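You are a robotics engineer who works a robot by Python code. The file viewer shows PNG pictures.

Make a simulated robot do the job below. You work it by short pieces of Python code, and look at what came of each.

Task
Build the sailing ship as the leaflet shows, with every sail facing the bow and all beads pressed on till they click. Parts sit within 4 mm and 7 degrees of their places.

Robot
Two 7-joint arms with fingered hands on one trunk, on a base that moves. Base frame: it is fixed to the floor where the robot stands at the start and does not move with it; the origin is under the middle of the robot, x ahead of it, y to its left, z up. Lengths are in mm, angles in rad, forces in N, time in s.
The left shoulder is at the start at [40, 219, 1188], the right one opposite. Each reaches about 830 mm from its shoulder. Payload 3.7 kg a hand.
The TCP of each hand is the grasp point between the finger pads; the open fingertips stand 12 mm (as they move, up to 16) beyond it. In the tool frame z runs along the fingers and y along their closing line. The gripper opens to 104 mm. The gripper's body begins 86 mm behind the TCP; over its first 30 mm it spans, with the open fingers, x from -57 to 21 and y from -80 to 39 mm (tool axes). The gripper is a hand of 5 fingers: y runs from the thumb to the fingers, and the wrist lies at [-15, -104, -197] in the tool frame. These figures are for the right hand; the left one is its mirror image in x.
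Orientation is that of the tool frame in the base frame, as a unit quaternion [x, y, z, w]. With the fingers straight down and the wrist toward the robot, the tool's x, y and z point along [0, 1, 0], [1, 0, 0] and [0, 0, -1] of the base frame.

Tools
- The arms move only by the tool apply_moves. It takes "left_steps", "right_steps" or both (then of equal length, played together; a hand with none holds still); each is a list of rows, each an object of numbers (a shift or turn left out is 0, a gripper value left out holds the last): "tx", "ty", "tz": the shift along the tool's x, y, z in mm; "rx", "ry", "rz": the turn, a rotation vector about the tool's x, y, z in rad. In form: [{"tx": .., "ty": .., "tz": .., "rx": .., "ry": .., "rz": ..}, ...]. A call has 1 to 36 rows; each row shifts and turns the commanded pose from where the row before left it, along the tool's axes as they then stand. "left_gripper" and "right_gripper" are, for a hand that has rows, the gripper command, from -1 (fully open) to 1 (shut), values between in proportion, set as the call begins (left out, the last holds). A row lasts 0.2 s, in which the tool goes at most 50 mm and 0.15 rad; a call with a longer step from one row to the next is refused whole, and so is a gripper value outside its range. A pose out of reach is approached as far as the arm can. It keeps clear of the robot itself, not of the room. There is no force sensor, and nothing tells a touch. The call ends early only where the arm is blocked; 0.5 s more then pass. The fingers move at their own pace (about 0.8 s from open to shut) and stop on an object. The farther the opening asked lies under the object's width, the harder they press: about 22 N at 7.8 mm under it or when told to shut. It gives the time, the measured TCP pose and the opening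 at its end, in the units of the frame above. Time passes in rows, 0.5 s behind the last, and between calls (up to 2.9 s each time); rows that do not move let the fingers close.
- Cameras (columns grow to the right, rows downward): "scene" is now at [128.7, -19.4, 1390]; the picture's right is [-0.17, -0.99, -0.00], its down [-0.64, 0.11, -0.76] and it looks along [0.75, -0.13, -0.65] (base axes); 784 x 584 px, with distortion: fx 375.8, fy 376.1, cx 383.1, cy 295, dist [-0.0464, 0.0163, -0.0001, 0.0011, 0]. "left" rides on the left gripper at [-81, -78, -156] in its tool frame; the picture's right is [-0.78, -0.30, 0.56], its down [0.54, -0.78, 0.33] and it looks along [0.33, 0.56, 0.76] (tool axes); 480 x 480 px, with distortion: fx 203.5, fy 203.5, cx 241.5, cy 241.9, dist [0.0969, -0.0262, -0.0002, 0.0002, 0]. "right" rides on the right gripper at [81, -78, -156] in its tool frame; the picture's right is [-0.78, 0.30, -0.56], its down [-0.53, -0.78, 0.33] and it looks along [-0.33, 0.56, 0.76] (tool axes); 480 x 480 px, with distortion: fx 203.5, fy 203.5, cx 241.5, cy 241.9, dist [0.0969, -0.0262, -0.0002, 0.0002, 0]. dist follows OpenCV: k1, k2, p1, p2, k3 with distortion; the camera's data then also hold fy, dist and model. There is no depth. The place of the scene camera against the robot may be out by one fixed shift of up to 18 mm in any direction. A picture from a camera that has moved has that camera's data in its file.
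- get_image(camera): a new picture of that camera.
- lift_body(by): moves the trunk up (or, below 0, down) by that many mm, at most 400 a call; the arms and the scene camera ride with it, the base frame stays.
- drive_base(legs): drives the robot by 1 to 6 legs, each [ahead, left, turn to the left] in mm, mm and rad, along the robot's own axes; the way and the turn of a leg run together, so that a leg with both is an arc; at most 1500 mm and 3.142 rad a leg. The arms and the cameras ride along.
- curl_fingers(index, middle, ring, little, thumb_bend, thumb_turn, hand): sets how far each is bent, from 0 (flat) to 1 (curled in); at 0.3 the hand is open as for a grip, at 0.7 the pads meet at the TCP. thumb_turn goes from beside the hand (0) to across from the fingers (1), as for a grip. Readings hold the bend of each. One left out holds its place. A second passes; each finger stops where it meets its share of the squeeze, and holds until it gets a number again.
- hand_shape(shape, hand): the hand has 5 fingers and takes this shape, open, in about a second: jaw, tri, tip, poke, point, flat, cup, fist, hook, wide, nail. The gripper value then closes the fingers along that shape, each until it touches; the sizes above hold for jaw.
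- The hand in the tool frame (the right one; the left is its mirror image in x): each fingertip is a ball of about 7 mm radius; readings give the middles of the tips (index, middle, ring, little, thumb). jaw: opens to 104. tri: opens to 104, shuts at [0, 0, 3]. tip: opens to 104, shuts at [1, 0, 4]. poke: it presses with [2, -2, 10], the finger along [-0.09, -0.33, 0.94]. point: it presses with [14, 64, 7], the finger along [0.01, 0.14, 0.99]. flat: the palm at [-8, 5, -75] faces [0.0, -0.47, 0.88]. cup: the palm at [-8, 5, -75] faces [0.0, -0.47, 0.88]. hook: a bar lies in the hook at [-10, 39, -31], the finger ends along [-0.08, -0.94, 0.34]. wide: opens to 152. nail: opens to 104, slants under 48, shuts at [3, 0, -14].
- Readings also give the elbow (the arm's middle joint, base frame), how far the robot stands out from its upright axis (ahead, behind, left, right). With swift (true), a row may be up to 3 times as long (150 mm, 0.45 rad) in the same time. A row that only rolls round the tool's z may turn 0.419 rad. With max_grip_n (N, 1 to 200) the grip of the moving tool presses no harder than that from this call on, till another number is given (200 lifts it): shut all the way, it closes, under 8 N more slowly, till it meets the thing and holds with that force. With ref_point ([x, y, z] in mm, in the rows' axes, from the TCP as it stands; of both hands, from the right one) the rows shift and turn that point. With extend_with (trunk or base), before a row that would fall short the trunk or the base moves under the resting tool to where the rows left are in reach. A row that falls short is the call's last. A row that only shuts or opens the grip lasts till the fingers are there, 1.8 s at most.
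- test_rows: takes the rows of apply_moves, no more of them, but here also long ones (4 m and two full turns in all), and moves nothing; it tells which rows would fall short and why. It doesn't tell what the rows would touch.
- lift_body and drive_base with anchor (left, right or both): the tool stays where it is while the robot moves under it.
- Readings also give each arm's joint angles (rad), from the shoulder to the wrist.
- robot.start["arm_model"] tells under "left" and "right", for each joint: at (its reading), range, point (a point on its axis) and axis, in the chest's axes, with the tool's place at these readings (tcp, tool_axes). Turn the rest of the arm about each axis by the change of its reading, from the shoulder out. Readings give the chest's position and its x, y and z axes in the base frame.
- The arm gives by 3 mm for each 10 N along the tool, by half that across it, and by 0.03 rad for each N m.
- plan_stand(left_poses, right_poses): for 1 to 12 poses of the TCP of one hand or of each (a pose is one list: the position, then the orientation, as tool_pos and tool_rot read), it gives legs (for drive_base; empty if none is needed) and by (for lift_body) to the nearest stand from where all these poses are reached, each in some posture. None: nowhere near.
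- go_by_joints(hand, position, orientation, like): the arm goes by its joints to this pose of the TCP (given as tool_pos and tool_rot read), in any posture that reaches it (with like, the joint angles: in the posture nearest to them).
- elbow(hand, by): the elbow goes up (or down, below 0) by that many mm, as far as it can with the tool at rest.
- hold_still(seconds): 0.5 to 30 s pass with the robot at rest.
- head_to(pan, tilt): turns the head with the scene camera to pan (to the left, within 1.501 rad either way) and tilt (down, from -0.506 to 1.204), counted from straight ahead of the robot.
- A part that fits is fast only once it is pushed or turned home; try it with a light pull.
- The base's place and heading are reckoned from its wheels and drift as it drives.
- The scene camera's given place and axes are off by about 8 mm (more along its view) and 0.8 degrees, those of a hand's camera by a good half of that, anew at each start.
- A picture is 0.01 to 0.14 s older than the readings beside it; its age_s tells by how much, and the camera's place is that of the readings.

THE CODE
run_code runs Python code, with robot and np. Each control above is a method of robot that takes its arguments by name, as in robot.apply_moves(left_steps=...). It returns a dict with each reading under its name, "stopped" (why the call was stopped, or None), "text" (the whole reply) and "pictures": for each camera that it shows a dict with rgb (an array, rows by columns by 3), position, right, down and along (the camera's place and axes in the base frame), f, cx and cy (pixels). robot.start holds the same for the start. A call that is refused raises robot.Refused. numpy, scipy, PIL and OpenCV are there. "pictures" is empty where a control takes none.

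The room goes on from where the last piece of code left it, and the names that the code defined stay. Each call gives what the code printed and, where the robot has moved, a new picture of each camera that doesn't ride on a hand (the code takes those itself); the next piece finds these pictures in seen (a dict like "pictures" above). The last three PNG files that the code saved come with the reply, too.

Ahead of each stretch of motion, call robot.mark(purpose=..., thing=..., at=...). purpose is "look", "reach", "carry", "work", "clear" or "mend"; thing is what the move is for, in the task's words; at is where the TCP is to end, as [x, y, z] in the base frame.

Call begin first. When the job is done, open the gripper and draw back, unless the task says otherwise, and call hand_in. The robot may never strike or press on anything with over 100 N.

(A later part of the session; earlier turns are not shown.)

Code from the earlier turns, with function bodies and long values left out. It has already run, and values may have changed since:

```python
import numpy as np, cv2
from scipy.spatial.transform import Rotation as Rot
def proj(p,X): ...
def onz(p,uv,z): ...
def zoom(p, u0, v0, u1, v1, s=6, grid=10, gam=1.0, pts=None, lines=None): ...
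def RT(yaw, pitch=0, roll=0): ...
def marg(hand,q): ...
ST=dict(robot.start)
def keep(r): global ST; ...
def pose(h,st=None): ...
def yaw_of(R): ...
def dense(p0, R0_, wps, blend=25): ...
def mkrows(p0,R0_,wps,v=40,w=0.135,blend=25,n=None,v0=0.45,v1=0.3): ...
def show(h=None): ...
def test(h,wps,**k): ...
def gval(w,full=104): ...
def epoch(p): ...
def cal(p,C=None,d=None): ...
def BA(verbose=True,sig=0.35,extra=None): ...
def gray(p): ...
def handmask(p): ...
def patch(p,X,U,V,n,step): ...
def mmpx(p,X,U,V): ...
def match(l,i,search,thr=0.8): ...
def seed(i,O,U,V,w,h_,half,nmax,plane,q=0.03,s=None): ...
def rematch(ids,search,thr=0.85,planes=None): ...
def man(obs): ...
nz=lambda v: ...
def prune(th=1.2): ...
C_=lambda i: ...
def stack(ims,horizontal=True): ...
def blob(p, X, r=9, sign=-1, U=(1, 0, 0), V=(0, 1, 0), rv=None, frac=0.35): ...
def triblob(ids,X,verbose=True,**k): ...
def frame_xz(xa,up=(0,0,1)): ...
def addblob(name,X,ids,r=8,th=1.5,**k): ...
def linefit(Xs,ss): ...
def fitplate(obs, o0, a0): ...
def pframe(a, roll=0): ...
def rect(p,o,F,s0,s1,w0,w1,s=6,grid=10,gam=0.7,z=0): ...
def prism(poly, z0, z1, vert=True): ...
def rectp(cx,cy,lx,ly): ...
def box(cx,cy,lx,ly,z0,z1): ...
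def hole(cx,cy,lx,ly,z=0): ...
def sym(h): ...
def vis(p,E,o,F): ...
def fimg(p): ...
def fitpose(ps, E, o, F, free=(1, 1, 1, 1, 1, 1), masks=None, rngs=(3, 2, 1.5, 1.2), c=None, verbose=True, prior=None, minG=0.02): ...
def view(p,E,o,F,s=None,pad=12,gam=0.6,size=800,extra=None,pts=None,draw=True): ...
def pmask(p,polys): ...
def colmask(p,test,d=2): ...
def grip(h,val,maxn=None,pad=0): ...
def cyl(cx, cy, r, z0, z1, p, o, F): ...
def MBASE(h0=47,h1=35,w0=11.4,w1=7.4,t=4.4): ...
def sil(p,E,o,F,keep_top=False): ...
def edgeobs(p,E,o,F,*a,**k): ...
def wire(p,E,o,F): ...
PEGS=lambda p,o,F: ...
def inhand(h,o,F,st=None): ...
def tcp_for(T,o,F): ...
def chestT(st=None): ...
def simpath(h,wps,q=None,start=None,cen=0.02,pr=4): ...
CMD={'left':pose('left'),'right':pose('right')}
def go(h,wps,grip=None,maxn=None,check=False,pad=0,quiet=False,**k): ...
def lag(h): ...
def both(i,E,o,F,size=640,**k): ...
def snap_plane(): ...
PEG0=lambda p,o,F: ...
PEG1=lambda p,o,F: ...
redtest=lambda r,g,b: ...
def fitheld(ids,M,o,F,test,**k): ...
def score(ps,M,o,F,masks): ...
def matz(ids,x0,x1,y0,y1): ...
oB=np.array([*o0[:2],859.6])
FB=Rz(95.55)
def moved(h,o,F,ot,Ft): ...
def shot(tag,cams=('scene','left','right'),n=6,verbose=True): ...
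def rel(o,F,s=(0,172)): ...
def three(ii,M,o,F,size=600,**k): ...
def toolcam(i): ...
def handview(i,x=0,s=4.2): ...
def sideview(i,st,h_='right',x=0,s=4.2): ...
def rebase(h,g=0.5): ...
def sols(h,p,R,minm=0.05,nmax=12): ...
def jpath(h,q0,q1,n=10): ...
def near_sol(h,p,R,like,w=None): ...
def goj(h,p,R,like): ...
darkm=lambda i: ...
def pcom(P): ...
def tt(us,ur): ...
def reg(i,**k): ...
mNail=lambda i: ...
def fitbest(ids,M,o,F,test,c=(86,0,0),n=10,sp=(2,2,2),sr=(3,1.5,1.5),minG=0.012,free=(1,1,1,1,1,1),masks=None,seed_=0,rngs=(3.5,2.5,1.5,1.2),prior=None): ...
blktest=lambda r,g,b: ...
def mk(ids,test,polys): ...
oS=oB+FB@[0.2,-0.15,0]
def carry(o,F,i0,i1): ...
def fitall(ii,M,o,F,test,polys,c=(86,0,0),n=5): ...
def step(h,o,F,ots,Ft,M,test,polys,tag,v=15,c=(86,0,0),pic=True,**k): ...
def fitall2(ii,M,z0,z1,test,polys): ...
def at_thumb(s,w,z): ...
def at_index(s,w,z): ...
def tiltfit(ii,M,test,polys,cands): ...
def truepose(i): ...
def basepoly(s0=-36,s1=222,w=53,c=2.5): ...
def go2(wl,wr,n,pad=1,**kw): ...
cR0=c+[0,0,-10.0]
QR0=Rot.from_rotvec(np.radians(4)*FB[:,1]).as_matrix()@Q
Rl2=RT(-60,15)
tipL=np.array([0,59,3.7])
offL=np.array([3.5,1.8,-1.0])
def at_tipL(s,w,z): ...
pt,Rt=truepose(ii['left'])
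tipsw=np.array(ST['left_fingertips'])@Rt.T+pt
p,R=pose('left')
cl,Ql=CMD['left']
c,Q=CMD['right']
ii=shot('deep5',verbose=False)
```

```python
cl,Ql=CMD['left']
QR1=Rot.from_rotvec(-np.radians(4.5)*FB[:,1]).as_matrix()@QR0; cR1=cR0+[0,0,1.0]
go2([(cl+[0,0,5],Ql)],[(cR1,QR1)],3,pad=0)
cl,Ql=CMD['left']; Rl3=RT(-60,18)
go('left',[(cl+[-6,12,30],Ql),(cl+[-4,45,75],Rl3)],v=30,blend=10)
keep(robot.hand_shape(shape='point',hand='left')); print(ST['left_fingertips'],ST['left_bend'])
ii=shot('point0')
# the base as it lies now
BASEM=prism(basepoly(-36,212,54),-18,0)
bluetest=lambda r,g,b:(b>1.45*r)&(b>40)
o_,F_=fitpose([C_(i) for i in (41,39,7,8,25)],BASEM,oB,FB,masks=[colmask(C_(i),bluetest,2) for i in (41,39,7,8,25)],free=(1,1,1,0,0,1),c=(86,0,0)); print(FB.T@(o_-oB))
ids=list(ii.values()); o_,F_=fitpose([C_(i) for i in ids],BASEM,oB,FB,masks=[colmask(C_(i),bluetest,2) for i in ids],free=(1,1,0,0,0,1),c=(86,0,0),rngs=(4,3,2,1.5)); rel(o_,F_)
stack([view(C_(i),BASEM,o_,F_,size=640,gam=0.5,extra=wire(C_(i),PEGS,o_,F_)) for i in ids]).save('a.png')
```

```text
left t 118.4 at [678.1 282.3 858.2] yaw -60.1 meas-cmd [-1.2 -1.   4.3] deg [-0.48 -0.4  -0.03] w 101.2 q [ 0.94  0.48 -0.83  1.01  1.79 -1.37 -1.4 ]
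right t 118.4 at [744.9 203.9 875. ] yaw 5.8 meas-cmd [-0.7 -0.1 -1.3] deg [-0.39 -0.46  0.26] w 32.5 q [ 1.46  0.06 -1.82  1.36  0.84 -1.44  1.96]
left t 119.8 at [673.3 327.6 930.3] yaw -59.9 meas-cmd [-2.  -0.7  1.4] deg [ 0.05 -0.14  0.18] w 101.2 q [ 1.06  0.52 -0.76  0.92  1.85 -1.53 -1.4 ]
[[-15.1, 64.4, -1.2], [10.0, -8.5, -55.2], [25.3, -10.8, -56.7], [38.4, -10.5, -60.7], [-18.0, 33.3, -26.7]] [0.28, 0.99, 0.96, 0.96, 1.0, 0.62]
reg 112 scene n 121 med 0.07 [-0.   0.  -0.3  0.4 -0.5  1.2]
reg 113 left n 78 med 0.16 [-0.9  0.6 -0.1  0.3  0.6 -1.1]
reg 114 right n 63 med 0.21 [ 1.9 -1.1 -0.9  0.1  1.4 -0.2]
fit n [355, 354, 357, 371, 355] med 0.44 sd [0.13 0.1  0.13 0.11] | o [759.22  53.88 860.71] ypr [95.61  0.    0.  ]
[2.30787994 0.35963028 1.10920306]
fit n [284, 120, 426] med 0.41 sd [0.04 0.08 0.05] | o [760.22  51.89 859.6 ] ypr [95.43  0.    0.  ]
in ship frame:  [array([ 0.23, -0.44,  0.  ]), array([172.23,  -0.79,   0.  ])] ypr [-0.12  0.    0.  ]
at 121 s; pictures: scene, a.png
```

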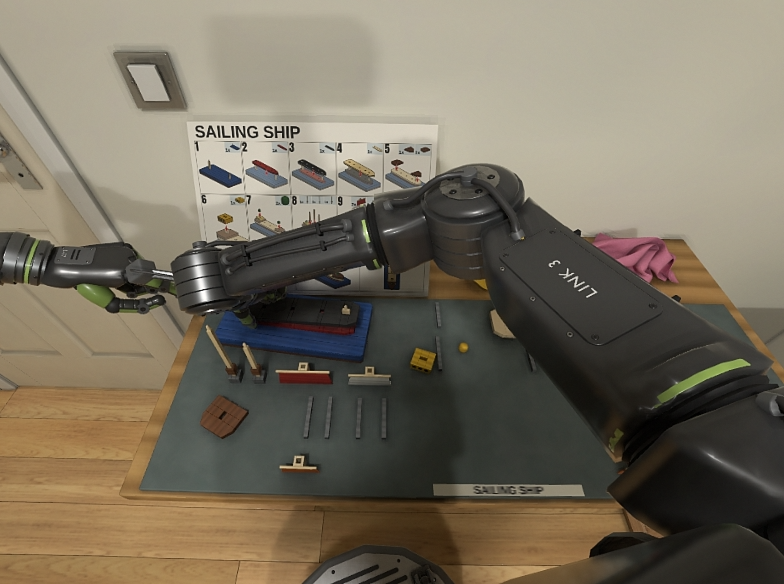

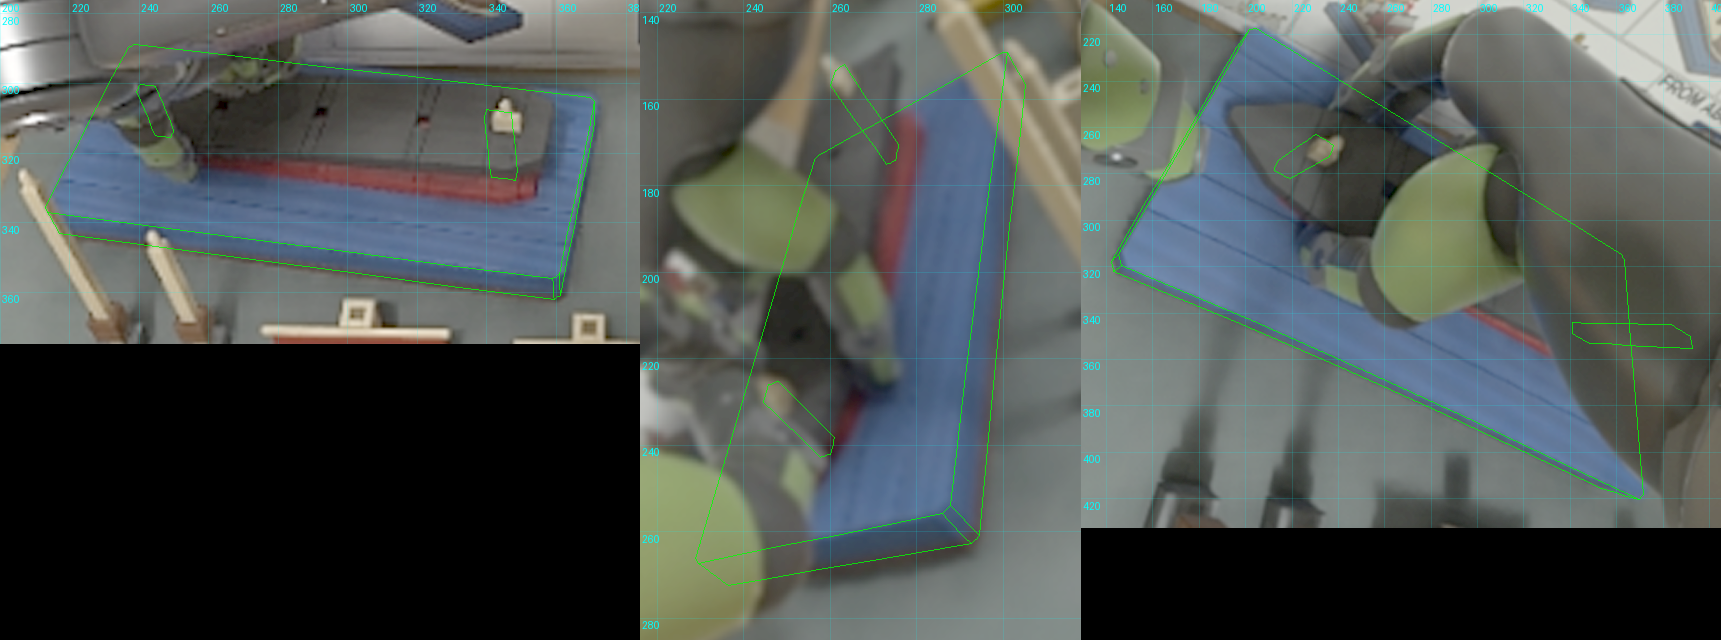

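```python
import inspect
ii=shot('pre_peg')
print(ii)
for h in ('left','right'):
    p,R=pose(h); T=np.array(ST[h+'_fingertips']); print(h,np.round(p,1)); 
    for t in T: 
        w=p+R@t; print('  ',np.round(w,1),np.round(FB.T@(w-oB),1))
from PIL import Image
ims=[Image.fromarray(np.clip(C_(i)['rgb'],0,255).astype(np.uint8)) for i in ii.values()]
ims[0].resize((1568,1168),Image.LANCZOS).save('a.png')
ims[1].resize((960,960),Image.LANCZOS).save('b.png')
ims[2].resize((960,960),Image.LANCZOS).save('c.png')
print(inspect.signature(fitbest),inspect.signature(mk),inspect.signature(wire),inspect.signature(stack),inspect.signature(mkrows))
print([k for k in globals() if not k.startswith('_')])
```

```text
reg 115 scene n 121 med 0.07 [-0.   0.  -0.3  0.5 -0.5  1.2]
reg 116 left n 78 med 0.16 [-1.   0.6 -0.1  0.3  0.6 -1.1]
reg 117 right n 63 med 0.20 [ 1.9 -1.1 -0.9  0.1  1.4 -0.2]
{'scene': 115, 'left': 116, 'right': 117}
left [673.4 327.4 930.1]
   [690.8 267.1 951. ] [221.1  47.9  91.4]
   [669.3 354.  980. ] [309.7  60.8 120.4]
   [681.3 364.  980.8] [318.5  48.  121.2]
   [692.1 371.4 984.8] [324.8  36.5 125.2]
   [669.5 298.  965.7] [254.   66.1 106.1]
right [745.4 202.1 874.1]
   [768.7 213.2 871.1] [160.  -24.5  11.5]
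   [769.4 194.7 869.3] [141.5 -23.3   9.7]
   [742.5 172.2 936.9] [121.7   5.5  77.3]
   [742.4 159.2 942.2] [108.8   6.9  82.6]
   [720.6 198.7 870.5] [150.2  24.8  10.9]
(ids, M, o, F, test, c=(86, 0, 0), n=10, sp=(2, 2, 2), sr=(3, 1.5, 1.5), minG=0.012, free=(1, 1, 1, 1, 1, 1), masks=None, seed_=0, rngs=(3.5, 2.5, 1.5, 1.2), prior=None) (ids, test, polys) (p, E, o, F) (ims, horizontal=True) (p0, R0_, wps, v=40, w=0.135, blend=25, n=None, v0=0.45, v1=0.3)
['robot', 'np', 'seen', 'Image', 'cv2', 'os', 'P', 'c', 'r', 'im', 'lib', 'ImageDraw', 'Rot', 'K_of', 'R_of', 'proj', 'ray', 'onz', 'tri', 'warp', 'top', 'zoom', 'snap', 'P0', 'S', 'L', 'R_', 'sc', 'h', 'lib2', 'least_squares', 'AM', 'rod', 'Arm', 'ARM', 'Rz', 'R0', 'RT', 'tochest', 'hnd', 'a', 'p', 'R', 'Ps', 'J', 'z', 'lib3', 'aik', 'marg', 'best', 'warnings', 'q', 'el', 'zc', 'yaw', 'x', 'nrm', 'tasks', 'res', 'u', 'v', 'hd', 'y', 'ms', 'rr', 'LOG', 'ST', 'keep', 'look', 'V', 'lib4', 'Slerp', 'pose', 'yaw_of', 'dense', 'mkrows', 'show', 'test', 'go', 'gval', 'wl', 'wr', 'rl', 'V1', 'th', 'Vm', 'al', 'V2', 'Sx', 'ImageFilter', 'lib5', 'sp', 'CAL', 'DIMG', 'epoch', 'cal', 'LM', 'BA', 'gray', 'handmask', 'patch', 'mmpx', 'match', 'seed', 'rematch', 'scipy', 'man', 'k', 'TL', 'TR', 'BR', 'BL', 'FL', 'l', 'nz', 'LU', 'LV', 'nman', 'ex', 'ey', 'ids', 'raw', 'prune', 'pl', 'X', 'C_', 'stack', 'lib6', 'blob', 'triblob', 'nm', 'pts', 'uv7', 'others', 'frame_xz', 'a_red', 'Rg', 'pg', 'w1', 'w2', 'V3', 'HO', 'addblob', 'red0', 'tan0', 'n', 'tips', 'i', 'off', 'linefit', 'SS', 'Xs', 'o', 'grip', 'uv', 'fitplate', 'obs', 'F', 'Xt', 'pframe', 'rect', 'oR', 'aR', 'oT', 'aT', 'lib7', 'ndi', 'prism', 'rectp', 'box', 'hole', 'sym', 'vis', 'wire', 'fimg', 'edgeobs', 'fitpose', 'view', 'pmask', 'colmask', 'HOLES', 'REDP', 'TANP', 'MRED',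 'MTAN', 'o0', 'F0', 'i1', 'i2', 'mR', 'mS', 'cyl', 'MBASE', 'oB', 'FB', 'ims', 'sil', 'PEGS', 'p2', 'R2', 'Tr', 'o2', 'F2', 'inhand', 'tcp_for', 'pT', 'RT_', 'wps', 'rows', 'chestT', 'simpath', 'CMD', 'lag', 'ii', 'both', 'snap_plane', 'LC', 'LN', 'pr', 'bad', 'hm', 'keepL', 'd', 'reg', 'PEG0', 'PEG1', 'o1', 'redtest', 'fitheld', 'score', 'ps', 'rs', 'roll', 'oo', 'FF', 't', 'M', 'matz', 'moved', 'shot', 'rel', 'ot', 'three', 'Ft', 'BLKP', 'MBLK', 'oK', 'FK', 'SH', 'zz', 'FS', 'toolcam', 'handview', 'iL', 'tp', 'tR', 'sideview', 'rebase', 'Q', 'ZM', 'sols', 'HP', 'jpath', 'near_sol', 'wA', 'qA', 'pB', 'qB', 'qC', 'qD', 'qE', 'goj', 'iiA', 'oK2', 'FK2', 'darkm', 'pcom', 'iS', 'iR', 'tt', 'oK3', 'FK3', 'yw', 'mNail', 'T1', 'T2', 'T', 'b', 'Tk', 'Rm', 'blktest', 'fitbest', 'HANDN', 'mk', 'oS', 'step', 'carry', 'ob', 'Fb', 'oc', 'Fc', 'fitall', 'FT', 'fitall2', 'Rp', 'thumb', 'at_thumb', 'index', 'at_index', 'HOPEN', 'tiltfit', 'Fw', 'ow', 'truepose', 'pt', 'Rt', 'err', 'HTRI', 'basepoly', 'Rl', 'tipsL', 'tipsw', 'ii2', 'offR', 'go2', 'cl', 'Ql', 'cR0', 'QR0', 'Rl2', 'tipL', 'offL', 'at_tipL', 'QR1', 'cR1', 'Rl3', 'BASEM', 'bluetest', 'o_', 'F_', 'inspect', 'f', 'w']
at 121 s; pictures: a.png, b.png, c.png
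```

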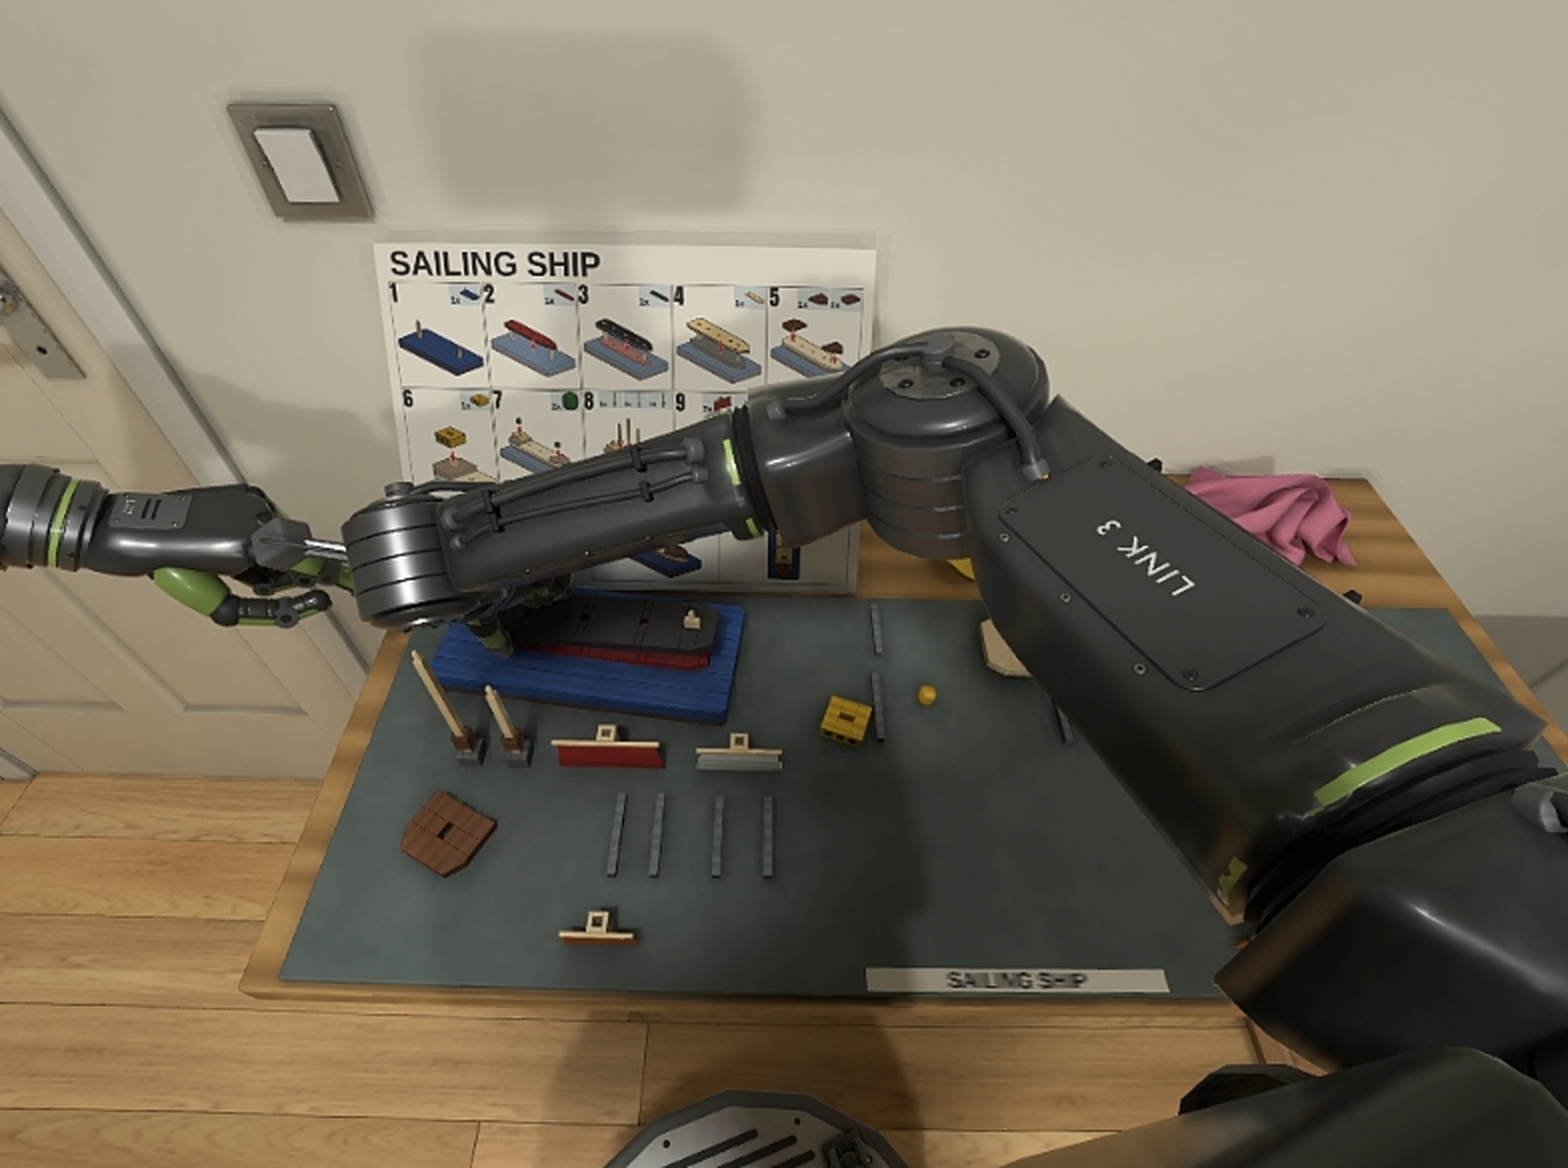

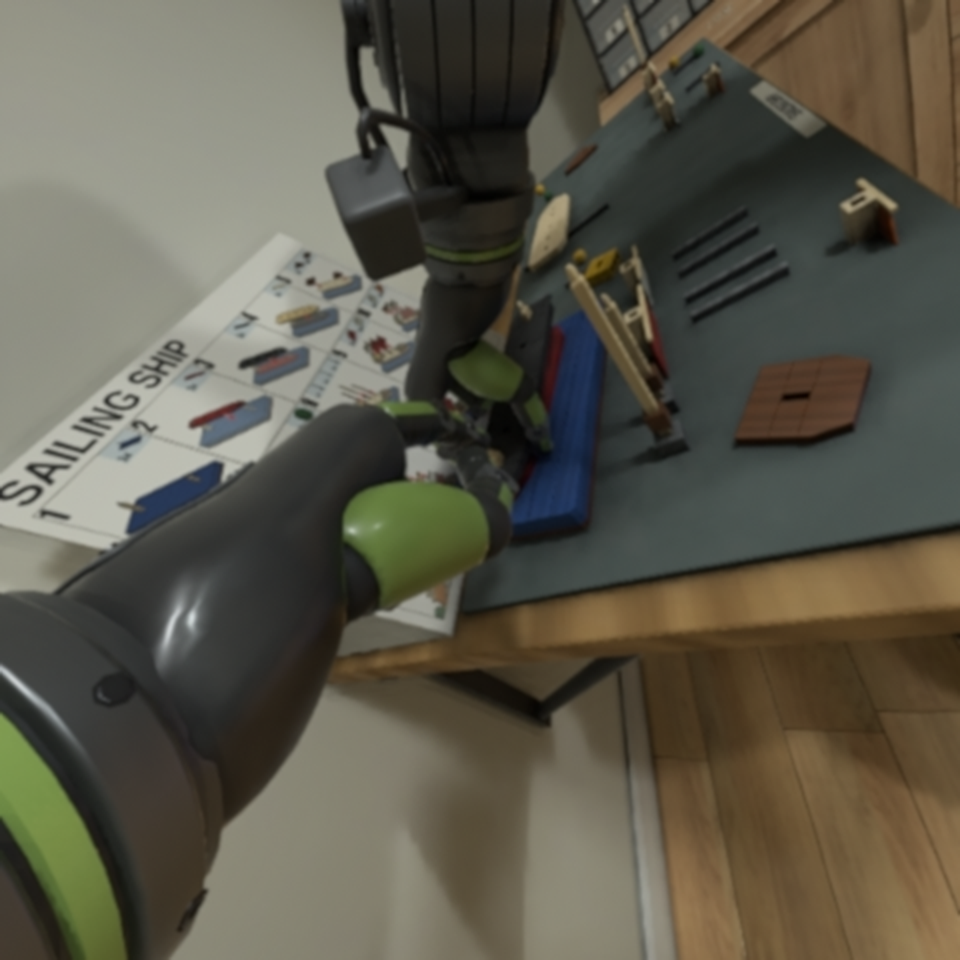

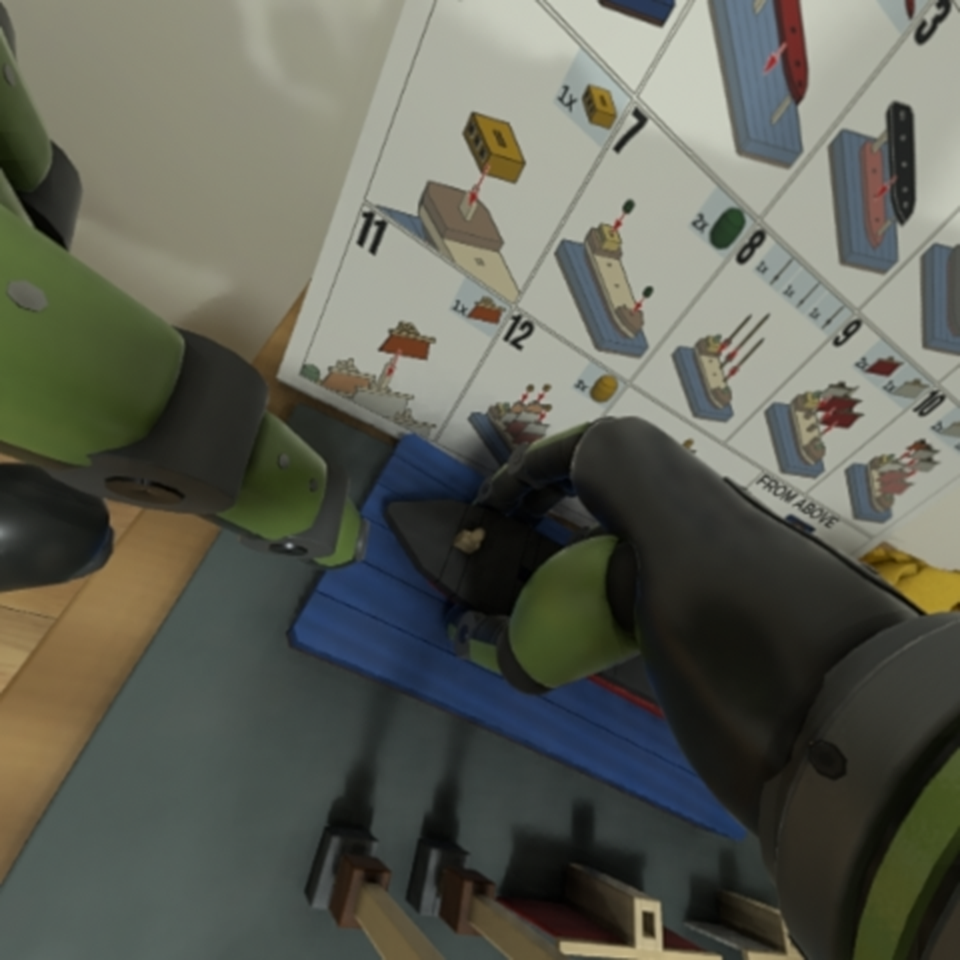

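```python
p=C_(117)
pin=oB+FB@[172,0,42]
uv=proj(p,pin); print(uv)
uv=np.ravel(uv)
im=zoom(p,int(uv[0])-25,int(uv[1])-25,int(uv[0])+25,int(uv[1])+25,s=16,gam=0.5,lines=wire(p,PEGS,oB,FB))
im2=zoom(p,int(uv[0])-25,int(uv[1])-25,int(uv[0])+25,int(uv[1])+25,s=16,gam=0.5)
stack([im,im2]).save('a.png')
T=np.array(ST['left_fingertips'])[0]; pl_,Rl_=pose('left'); tipw=pl_+Rl_@T
uv2=np.ravel(proj(p,tipw)); print(uv2)
zoom(p,int(uv2[0])-50,int(uv2[1])-50,int(uv2[0])+50,int(uv2[1])+50,s=8,gam=0.6,pts=[uv2]).save('b.png')
print(truepose(116)[0]-pose('left')[0], truepose(117)[0]-pose('right')[0])
```

```text
[237.82226798 265.77814615]
[160.62495925 271.58680116]
Traceback (most recent call last):
  File "code86", line 10, in <module>
    zoom(p,int(uv2[0])-50,int(uv2[1])-50,int(uv2[0])+50,int(uv2[1])+50,s=8,gam=0.6,pts=[uv2]).save('b.png')
    ~~~~^^^^^^^^^^^^^^^^^^^^^^^^^^^^^^^^^^^^^^^^^^^^^^^^^^^^^^^^^^^^^^^^^^^^^^^^^^^^^^^^^^^^^
ValueError: cannot reshape array of size 2 into shape (3)
at 121 s; pictures: a.png
```

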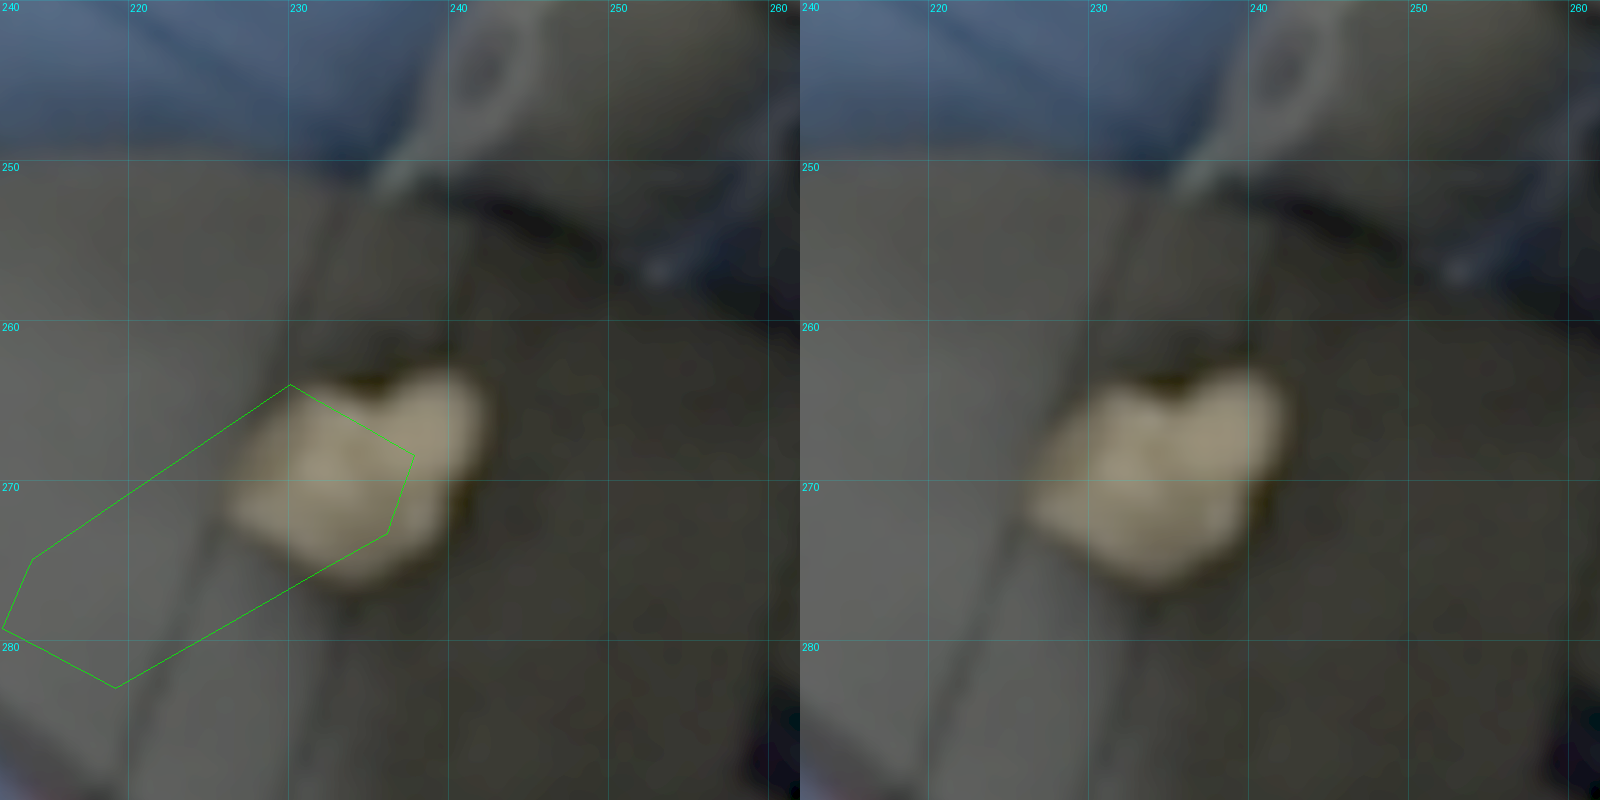

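```python
pinw=np.ravel(onz(p,[239.3,266.0],oB[2]+42)); print(pinw,FB.T@(pinw-oB))
zoom(p,int(uv2[0])-50,int(uv2[1])-50,int(uv2[0])+50,int(uv2[1])+50,s=8,gam=0.6,pts=[tipw]).save('b.png')
print(truepose(116)[0]-pose('left')[0], truepose(117)[0]-pose('right')[0])
pt_,Rt_=truepose(116); print(pt_+Rt_@T - tipw)
print(ST['left_bend'],ST['left_fingertips'])
ps_=C_(115); u=np.ravel(proj(ps_,tipw))
zoom(ps_,int(u[0])-60,int(u[1])-40,int(u[0])+60,int(u[1])+40,s=8,gam=0.6,pts=[tipw]).save('c.png')
```

```text
[743.78240557 221.61268677 901.6       ] [170.74872543  -0.49371498  42.        ]
[-1.10138218  0.46532854 -0.15371784] [ 1.67492668 -1.0876921  -1.00814128]
[-1.15738119  0.43981844 -0.18082741]
[0.28, 0.99, 0.96, 0.96, 1.0, 0.62] [[-15.1, 64.4, -1.2], [10.0, -8.5, -55.2], [25.3, -10.8, -56.7], [38.4, -10.5, -60.7], [-18.0, 33.3, -26.7]]
at 121 s; pictures: b.png, c.png
```

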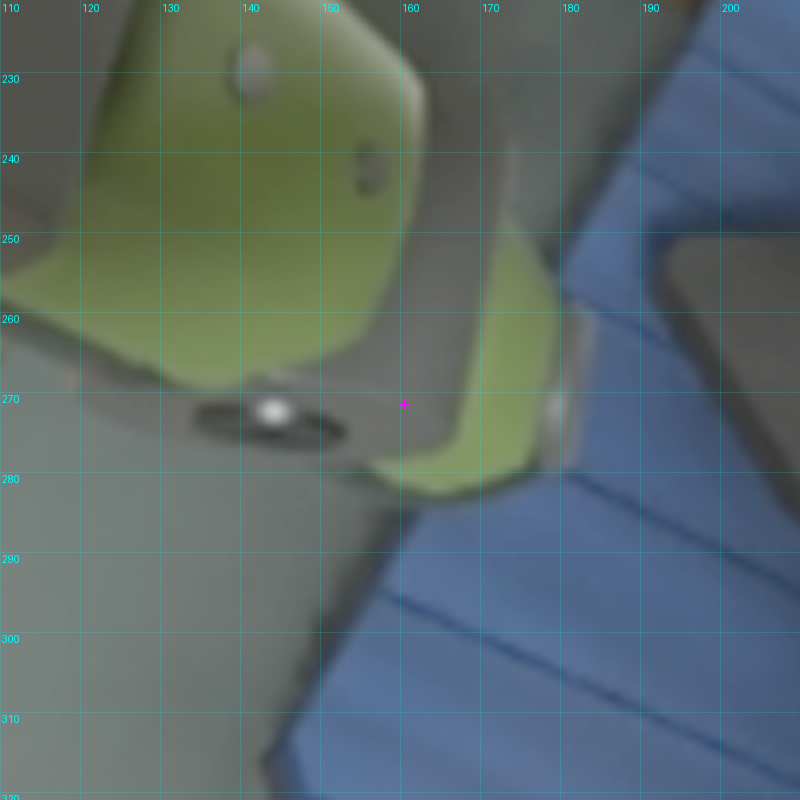

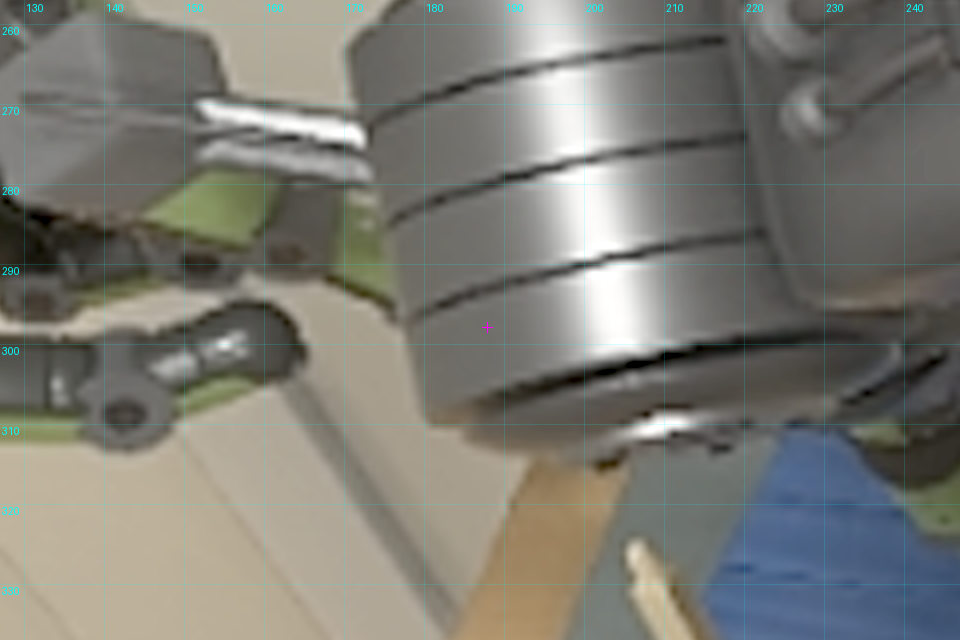

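```python
T=np.array(ST['left_fingertips'])[0]
errL=np.array([-1.1,0.45,-0.2])+ (pose('left')[0]-CMD['left'][0])   # true - commanded
tgt=pinw+[0,0,14]-Rl3@T-errL*0.6
print(tgt)
robot.mark(purpose='mend',thing='bow peg: hold the base down to free the black hull plate',at=[float(x) for x in tgt])
go('left',[(tgt+[-6,6,10],Rl3),(tgt,Rl3)],v=22,blend=8,pad=1,check=True)
ii=shot('peg1',verbose=True)
p=C_(ii['right']); pl_,Rl_=pose('left'); tipw=pl_+Rl_@T; print(tipw,FB.T@(tipw-oB))
pt_,Rt_=truepose(ii['left']); print('true',pt_+Rt_@T)
uv=np.ravel(proj(p,pinw))
zoom(p,int(uv[0])-50,int(uv[1])-50,int(uv[0])+50,int(uv[1])+50,s=9,gam=0.55,pts=[tipw,pinw,pinw+[0,0,14]]).save('a.png')
p=C_(ii['left']);uv=np.ravel(proj(p,pinw))
zoom(p,int(uv[0])-50,int(uv[1])-50,int(uv[0])+50,int(uv[1])+50,s=9,gam=0.55,pts=[tipw,pinw,pinw+[0,0,14]]).save('b.png')
```

```text
[728.24570151 282.16870572 893.96019888]
left t 123.0 at [728.3 280.9 895. ] yaw -60.1 meas-cmd [ 0.1 -1.3  1. ] deg [-0.    0.05 -0.08] w 0.0 q [ 1.08  0.33 -0.79  0.75  1.78 -1.44 -1.46]
reg 118 scene n 118 med 0.07 [-0.1  0.1 -0.4  0.3 -0.6  1.2]
reg 119 left n 73 med 0.16 [-0.6  1.1 -0.5  1.3  0.4  1.2]
reg 120 right n 55 med 0.22 [ 1.8 -1.1 -0.8  0.1  1.5 -0.1]
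[745.59814135 220.60595693 916.02885341] [169.57110723  -2.20357368  56.42885341]
true [745.07632059 221.99868207 915.29217943]
at 123 s; pictures: scene, a.png, b.png
```

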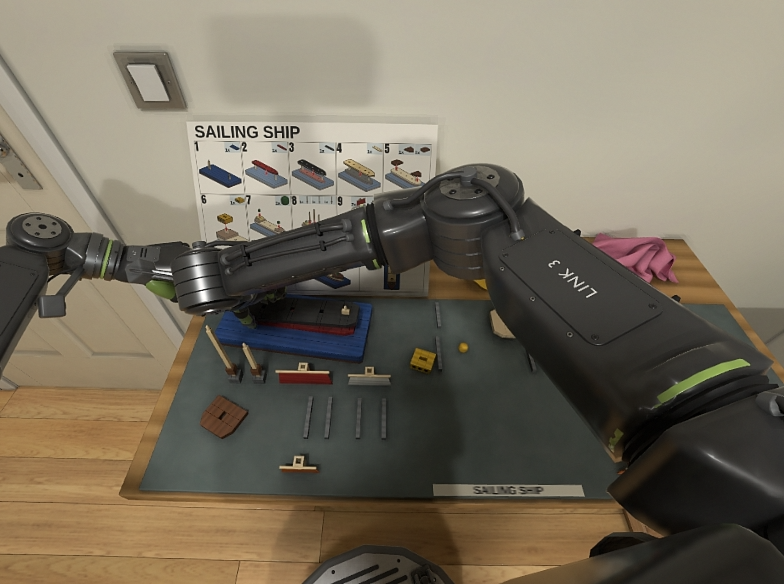

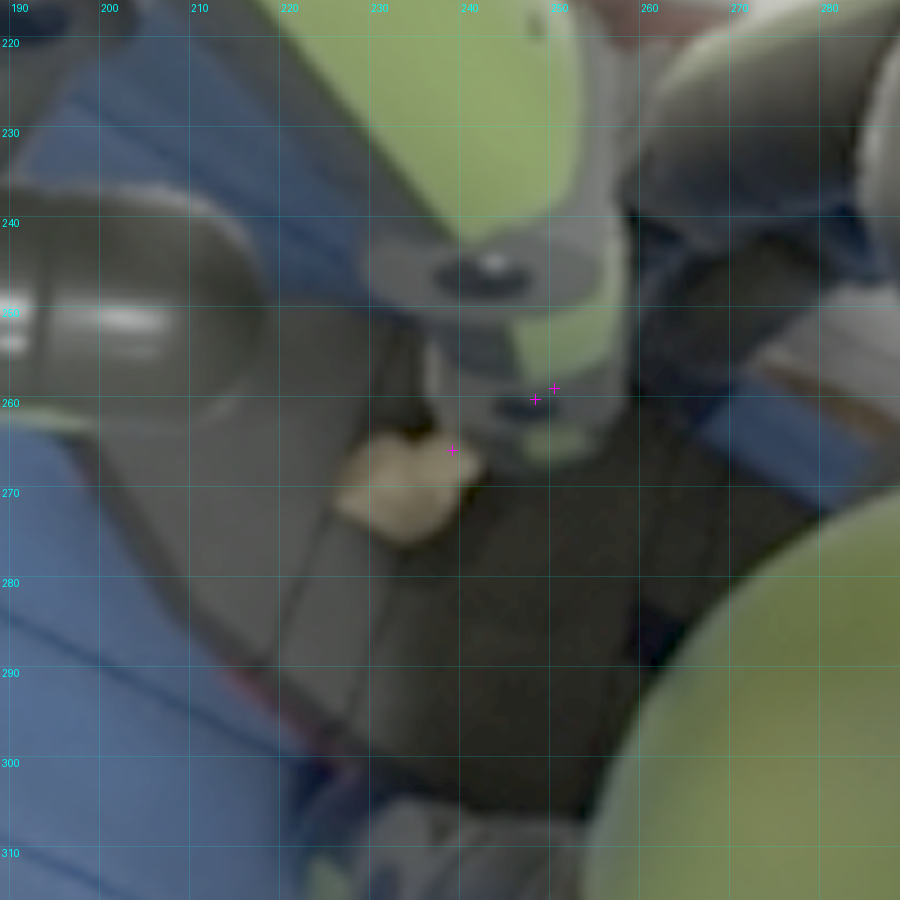

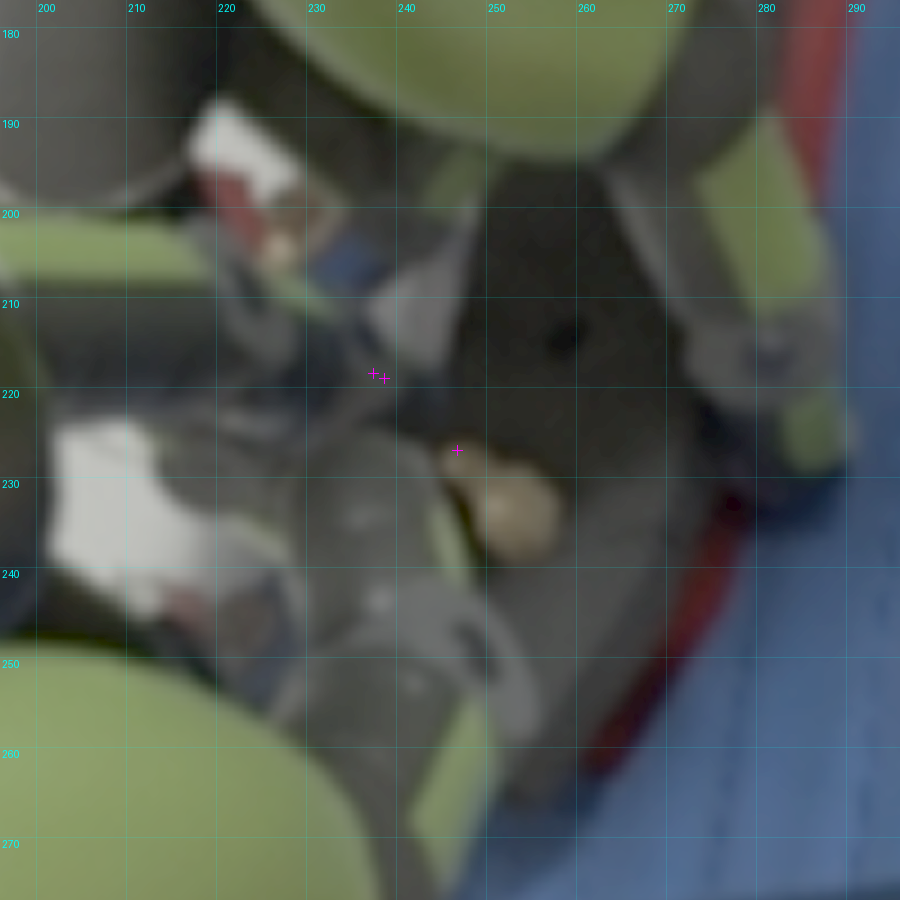

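```python
c0=CMD['left'][0].copy()
go('left',[(c0+[-0.8,0.2,-9],Rl3)],v=4,blend=1,pad=1)
print(ST['left_bend'],ST['left_fingertips'][0])
lag('right')
ii=shot('peg2',verbose=False)
def pegview(ii):
    pl_,Rl_=pose('left'); tipw=pl_+Rl_@np.array(ST['left_fingertips'][0]); print('tip',tipw,FB.T@(tipw-oB))
    out=[]
    for cam in ('right','left'):
        p=C_(ii[cam]); uv=np.ravel(proj(p,pinw))
        out.append(zoom(p,int(uv[0])-55,int(uv[1])-55,int(uv[0])+55,int(uv[1])+55,s=8,gam=0.55,pts=[tipw,pinw]))
    stack(out).save('a.png')
pegview(ii)
```

```text
left t 124.7 at [726.8 280.7 887.7] yaw -60.0 meas-cmd [-0.6 -1.7  2.7] deg [-0.06 -0.19  0.06] w 0.0 q [ 1.07  0.33 -0.79  0.73  1.78 -1.44 -1.48]
[0.28, 1.0, 1.0, 1.0, 0.99, 0.87] [-13.4, 64.3, -1.4]
right t 124.7 at [744.2 203.3 874. ] yaw 5.6 meas-cmd [-1.4 -0.7 -2.3] deg [-0.23 -0.28  0.03] w 32.0 q [ 1.46  0.06 -1.82  1.36  0.84 -1.44  1.97]
tip [745.55200096 221.45609723 909.01976652] [170.42172466  -2.23987037  49.41976652]
at 125 s; pictures: scene, a.png
```

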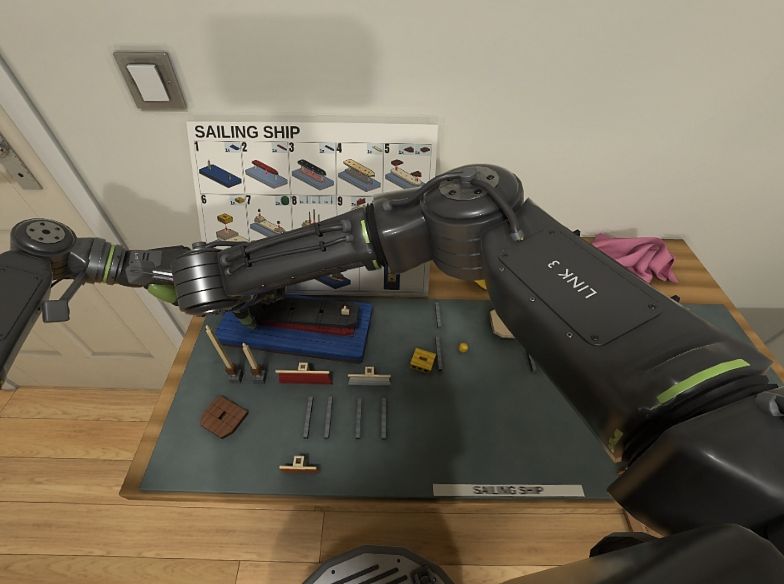

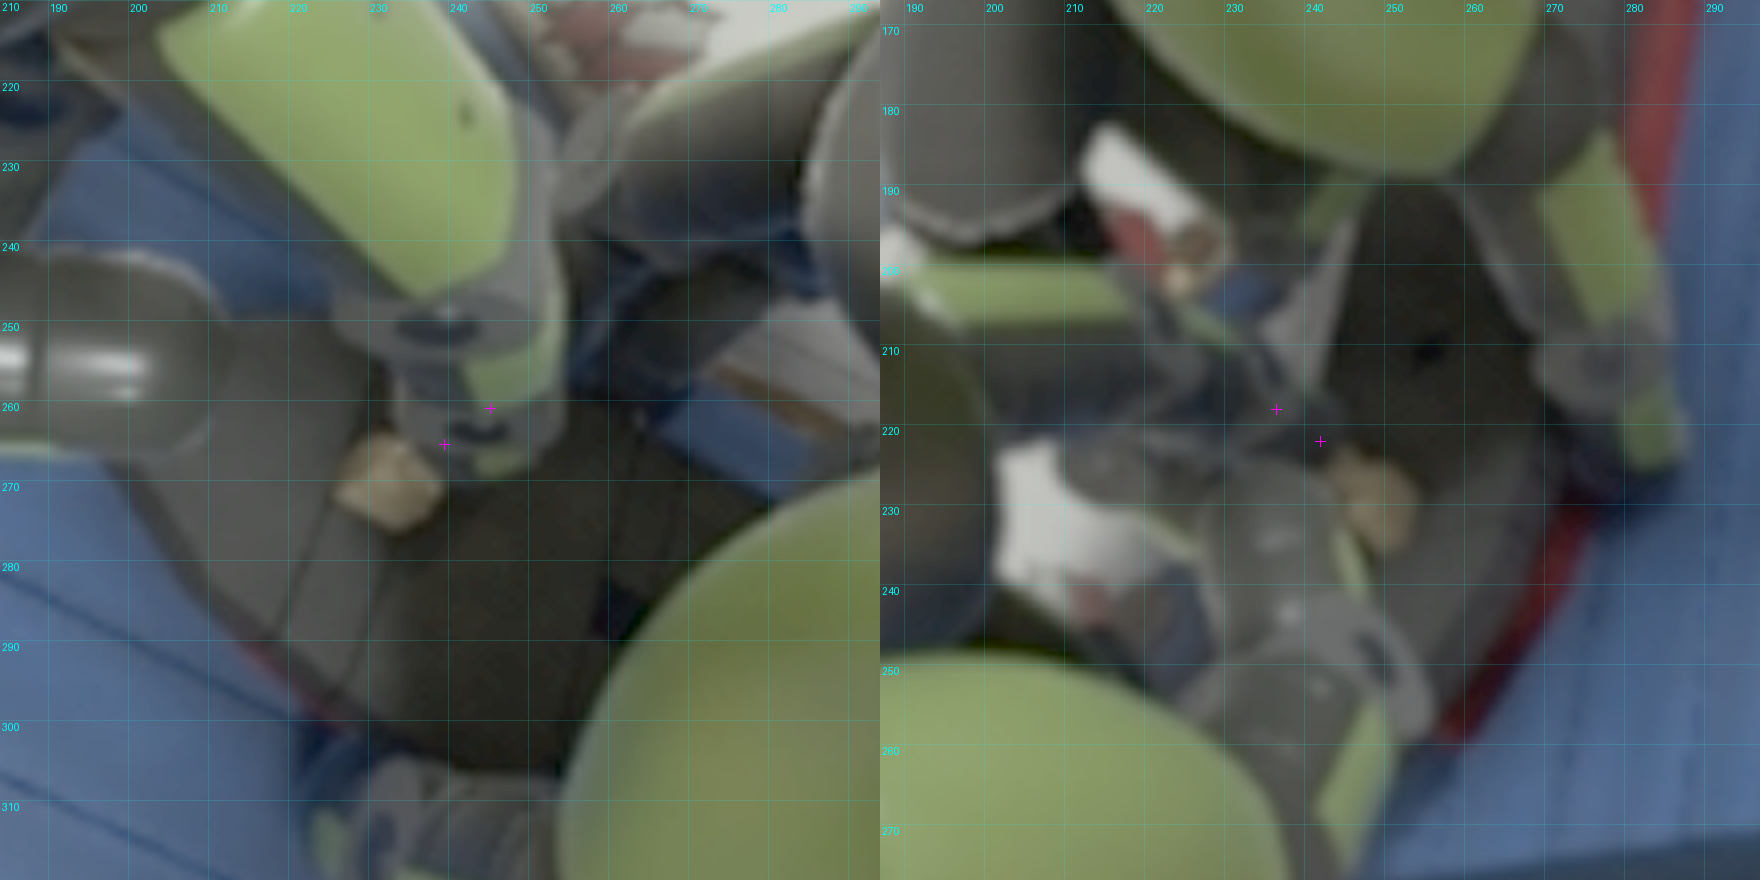

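```python
c1=CMD['left'][0].copy()
go('left',[(c1+[-0.3,0.8,-7],Rl3)],v=3,blend=1,pad=1)
print(ST['left_bend'],ST['left_fingertips'][0])
lag('right')
ii=shot('peg3',verbose=False)
pegview(ii)
```

```text
left t 126.1 at [726.1 283.6 884.2] yaw -59.8 meas-cmd [-1.   0.4  6.2] deg [-0.83 -0.49  0.22] w 0.0 q [ 1.07  0.32 -0.78  0.71  1.78 -1.44 -1.5 ]
[0.27, 1.0, 1.0, 1.0, 0.99, 0.87] [-12.7, 64.1, -0.8]
right t 126.1 at [744.  203.3 873.7] yaw 5.7 meas-cmd [-1.6 -0.7 -2.6] deg [-0.23 -0.29  0.19] w 32.0 q [ 1.46  0.06 -1.82  1.36  0.84 -1.44  1.97]
tip [745.49974777 225.04775599 905.78760079] [174.0016      -2.53522712  46.18760079]
at 126 s; pictures: scene, a.png
```

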